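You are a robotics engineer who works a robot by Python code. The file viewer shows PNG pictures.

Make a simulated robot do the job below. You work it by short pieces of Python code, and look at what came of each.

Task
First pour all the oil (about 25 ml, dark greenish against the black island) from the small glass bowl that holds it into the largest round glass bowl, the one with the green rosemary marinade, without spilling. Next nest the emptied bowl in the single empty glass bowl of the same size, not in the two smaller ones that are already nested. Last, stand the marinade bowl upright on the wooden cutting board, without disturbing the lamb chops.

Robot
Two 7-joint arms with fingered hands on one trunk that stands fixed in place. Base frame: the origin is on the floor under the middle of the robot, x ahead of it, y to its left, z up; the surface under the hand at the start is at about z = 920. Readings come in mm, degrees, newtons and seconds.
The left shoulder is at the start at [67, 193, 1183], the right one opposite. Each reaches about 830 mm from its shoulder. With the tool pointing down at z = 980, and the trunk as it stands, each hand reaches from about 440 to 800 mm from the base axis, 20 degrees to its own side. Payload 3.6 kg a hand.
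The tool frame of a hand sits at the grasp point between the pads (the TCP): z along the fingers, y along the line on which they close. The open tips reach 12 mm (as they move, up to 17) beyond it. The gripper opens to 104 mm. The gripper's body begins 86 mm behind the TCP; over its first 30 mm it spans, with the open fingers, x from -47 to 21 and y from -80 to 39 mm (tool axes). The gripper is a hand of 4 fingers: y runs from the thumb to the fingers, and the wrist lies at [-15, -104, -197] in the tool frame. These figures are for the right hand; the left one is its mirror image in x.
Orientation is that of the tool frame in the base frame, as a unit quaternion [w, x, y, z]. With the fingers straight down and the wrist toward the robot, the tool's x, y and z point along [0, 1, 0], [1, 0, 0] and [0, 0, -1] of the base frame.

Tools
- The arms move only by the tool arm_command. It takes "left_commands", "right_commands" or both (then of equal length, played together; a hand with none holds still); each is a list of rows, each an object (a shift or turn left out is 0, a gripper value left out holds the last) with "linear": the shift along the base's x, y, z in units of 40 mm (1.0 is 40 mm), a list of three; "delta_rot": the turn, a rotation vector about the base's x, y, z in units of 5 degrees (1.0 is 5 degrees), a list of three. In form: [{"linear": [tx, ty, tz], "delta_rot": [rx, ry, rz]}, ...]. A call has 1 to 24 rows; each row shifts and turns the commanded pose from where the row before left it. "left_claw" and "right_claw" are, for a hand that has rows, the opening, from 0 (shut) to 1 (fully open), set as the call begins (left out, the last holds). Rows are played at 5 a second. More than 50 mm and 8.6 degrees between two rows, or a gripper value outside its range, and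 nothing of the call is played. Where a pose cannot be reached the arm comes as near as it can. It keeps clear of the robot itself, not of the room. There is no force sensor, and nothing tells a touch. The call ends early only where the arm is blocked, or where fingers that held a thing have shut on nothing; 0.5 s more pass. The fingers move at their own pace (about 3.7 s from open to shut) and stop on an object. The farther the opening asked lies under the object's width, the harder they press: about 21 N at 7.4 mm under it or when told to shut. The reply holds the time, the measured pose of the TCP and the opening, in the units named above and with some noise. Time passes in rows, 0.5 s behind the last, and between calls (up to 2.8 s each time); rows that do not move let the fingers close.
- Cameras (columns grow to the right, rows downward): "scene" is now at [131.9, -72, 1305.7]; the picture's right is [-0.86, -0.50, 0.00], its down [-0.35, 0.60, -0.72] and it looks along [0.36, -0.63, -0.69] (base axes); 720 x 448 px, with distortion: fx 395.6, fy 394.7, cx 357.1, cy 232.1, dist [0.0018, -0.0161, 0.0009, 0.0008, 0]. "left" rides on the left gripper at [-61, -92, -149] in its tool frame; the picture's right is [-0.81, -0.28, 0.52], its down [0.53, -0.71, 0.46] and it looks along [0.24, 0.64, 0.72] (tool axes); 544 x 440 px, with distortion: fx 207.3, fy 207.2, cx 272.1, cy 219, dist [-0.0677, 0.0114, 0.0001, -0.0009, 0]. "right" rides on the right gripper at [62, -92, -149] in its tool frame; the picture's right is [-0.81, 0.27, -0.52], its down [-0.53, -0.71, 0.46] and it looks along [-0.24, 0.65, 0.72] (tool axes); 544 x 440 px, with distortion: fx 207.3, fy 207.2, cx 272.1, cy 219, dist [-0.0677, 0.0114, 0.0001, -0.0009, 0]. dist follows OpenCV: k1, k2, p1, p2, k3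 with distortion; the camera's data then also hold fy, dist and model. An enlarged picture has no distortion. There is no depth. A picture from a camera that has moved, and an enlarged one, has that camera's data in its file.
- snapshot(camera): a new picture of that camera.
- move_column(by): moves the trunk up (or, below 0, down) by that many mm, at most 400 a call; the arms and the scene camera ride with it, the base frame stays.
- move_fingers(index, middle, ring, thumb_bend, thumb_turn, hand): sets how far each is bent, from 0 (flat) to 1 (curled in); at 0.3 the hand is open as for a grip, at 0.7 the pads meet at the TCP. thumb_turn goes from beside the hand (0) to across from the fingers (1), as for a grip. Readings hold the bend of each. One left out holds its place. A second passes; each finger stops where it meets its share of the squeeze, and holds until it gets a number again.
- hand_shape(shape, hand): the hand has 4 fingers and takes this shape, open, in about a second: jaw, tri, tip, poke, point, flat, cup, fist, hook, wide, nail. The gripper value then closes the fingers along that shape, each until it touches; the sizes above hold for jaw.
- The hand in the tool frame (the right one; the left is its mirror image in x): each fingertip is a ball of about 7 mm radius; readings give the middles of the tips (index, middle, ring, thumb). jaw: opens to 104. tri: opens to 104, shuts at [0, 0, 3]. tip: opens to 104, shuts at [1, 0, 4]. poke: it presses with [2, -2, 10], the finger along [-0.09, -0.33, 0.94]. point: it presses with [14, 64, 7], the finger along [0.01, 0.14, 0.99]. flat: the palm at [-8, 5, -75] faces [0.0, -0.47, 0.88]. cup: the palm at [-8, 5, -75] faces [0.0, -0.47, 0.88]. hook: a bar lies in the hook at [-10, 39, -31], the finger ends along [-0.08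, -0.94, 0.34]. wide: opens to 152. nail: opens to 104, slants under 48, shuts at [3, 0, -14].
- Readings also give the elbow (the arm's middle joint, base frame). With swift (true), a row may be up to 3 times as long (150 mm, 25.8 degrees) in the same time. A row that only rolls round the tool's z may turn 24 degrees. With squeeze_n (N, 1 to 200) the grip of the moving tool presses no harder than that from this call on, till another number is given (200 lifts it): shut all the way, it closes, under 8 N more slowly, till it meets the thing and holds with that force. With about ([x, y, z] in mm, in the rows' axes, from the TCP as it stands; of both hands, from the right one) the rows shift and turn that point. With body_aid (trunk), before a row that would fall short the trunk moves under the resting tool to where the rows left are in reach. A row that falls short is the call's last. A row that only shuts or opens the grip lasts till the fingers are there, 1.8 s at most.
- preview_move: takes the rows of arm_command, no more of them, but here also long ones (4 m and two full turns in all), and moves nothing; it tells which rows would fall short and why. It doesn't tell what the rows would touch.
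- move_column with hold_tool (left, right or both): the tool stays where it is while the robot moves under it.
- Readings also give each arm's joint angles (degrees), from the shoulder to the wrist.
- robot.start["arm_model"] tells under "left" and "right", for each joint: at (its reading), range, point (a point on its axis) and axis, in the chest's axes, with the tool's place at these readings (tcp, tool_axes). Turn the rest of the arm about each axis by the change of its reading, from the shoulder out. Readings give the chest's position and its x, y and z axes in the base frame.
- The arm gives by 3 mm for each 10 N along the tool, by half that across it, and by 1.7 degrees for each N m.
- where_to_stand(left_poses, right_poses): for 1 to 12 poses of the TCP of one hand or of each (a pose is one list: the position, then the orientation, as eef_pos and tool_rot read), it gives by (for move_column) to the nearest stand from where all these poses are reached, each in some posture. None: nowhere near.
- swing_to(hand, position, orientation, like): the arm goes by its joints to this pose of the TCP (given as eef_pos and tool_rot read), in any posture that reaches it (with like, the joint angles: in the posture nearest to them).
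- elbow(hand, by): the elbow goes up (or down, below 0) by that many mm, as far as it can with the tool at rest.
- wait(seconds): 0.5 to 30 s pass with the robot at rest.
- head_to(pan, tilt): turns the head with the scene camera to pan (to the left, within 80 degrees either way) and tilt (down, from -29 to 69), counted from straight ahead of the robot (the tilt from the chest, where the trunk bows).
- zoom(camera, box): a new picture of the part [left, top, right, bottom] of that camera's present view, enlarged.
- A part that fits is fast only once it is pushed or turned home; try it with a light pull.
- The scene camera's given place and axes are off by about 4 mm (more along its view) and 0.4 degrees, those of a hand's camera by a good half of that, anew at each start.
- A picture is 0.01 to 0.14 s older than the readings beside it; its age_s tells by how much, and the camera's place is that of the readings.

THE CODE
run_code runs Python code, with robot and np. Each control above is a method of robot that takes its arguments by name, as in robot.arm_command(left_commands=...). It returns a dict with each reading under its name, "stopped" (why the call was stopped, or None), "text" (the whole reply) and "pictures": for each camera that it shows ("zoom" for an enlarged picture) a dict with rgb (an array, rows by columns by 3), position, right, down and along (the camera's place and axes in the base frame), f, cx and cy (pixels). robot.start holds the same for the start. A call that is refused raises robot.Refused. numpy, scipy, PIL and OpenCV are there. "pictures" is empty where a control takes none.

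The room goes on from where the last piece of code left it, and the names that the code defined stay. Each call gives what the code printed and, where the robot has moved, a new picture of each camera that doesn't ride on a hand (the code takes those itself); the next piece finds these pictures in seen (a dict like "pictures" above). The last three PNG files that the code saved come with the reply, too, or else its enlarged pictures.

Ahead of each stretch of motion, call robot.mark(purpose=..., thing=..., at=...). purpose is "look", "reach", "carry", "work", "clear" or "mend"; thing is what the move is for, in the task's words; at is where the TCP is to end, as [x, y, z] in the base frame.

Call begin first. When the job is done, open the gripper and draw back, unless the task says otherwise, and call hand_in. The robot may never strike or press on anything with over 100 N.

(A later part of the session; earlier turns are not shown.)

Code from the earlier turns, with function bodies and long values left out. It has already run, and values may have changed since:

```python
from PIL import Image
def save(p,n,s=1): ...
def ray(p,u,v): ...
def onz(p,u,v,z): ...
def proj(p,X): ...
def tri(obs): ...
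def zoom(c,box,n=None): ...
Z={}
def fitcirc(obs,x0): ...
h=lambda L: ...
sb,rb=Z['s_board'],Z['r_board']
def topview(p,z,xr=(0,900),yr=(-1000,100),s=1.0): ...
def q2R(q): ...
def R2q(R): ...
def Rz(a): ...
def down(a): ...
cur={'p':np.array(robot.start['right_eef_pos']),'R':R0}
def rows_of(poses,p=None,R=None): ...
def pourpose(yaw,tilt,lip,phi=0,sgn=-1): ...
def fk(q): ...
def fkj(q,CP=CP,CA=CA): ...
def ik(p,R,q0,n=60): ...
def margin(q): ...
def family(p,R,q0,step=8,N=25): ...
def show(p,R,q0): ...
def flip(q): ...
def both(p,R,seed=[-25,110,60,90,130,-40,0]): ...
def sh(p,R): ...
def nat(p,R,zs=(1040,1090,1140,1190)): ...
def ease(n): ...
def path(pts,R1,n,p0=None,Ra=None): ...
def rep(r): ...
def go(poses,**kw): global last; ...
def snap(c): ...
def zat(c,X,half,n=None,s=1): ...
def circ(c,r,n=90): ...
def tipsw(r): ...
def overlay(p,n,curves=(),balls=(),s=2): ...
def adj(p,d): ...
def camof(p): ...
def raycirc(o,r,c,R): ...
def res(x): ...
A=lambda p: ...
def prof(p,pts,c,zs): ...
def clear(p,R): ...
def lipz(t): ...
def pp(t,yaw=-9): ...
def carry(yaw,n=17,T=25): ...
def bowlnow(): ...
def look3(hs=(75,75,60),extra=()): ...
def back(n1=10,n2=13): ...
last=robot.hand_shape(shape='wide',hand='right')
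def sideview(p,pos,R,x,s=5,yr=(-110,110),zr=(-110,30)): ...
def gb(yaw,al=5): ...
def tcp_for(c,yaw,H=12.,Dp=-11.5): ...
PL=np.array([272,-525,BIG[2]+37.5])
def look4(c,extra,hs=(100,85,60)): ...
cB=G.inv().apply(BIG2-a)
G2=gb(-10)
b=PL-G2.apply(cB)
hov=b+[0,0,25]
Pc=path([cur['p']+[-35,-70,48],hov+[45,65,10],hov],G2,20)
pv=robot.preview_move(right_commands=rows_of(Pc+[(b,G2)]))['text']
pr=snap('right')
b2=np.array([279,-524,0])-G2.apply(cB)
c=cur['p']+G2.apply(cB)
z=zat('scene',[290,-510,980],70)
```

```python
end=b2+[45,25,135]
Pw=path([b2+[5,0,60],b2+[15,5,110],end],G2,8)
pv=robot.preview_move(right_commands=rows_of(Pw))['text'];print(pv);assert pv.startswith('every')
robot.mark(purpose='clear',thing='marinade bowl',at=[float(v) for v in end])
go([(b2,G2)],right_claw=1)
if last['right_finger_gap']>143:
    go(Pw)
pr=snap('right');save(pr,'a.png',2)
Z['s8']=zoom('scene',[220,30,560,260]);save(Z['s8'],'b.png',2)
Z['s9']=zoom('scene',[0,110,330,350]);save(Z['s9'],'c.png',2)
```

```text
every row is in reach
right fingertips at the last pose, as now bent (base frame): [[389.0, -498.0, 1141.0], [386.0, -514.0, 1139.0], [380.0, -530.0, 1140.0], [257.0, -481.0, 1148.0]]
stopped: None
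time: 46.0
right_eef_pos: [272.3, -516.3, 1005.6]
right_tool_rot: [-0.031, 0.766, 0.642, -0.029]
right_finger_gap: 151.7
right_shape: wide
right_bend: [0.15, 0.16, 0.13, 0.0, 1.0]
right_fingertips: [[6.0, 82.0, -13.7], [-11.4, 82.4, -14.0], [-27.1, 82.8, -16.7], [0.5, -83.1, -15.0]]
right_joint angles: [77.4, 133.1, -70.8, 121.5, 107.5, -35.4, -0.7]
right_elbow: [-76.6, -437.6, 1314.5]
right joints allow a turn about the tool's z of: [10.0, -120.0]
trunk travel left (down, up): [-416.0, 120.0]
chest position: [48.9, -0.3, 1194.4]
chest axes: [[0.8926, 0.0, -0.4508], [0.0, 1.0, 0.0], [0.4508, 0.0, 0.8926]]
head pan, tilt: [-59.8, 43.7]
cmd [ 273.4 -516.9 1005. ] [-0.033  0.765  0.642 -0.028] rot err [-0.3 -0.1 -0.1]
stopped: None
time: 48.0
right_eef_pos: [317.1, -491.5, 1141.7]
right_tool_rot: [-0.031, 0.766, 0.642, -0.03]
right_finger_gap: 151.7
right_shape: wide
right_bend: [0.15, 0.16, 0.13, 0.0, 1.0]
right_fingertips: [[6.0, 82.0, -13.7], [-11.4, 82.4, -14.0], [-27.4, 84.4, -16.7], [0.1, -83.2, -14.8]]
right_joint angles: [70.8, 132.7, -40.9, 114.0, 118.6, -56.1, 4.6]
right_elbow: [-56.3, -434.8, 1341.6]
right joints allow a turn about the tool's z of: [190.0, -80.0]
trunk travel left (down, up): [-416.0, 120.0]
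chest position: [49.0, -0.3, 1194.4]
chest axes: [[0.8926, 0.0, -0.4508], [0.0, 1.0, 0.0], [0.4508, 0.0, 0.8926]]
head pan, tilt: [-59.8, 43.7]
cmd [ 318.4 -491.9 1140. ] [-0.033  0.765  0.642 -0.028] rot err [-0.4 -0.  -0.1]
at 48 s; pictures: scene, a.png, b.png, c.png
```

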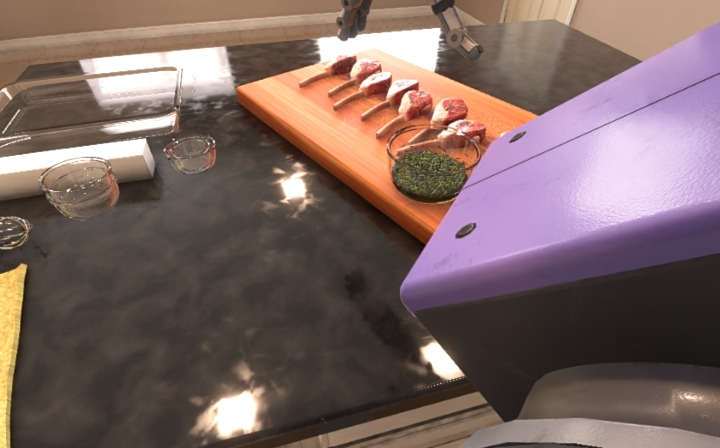

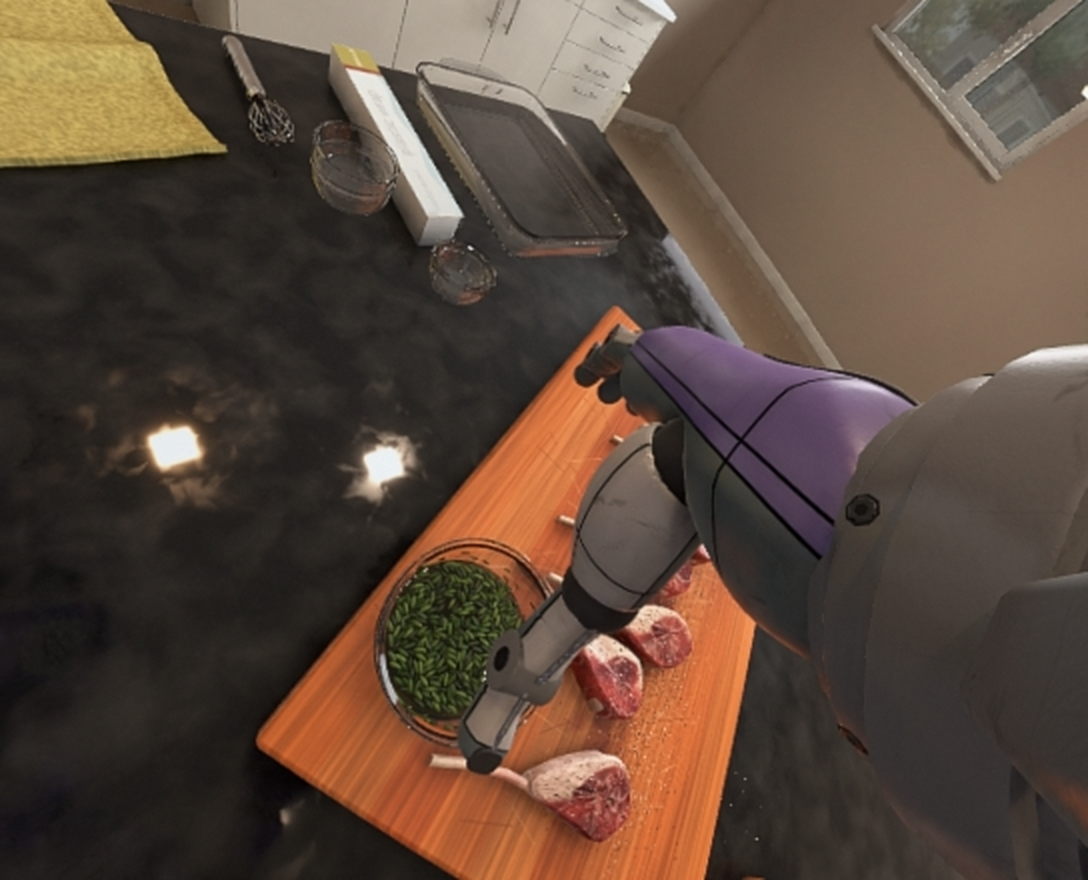

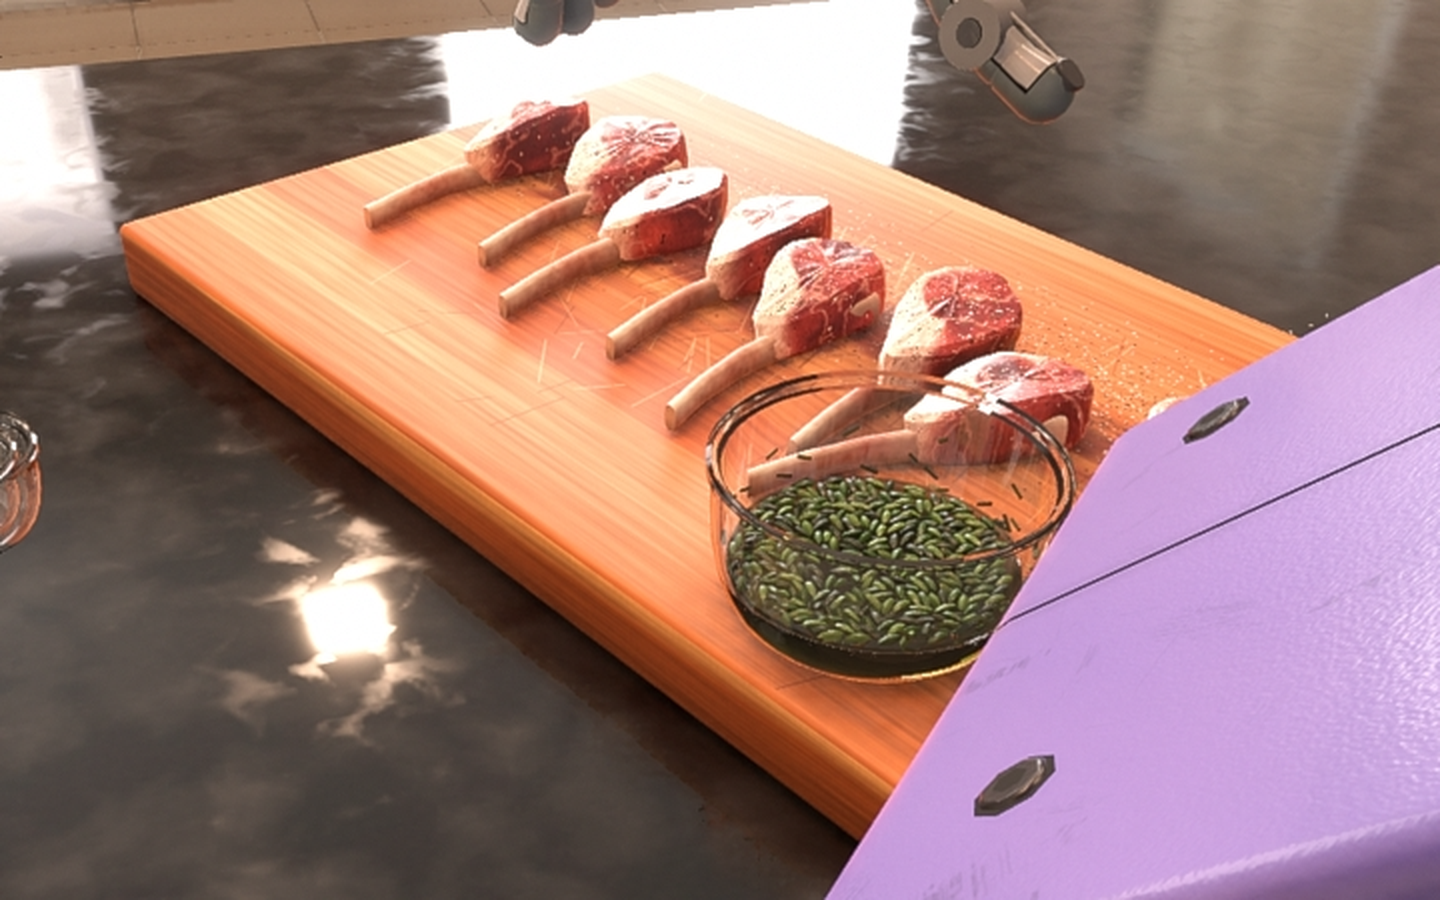

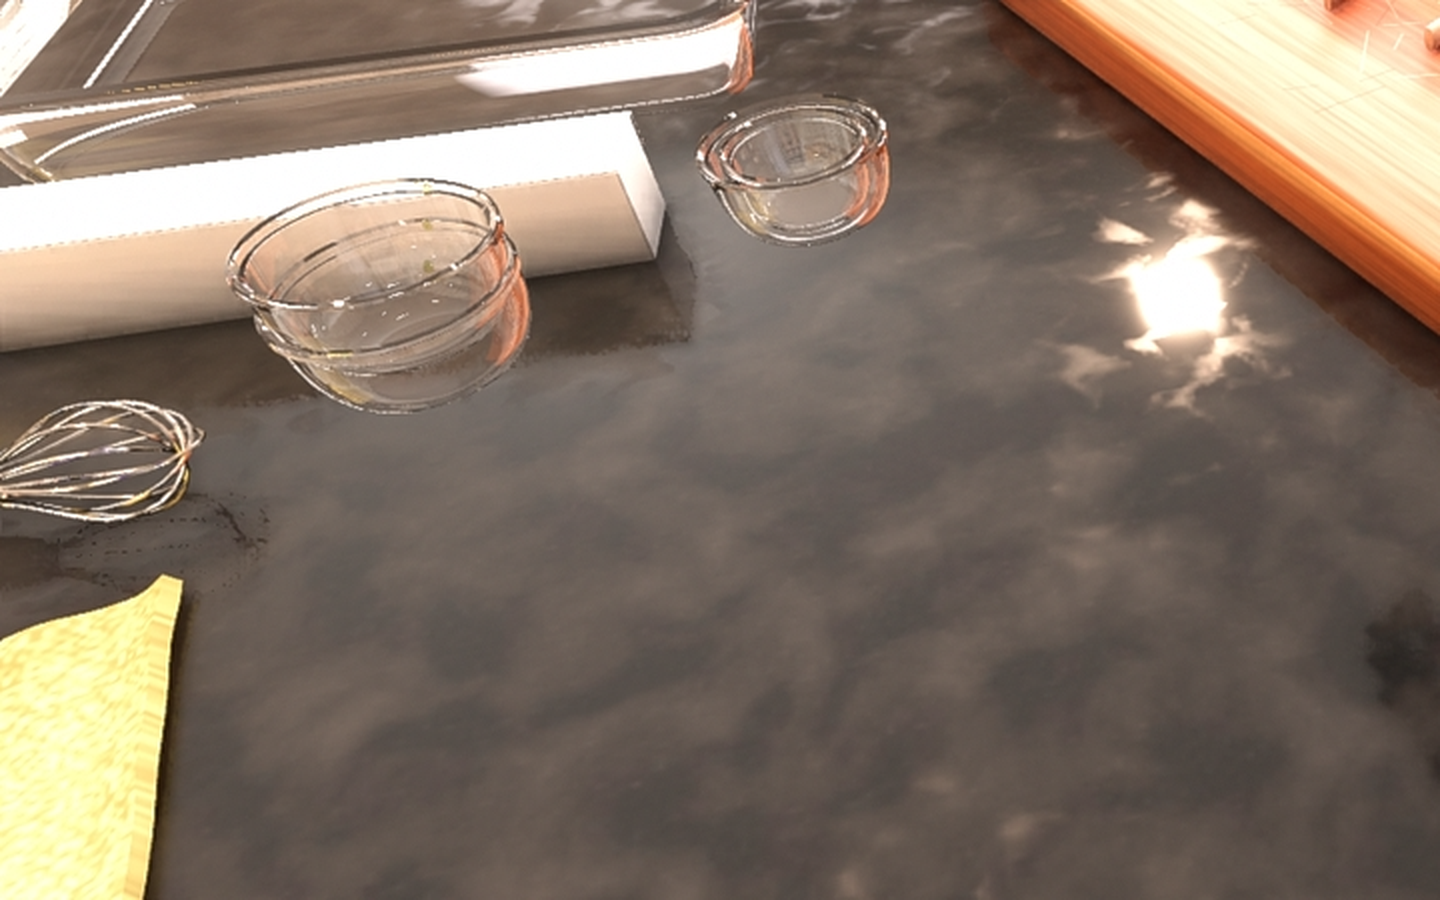

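Request:
hand_in()

```text
Handed in.
```

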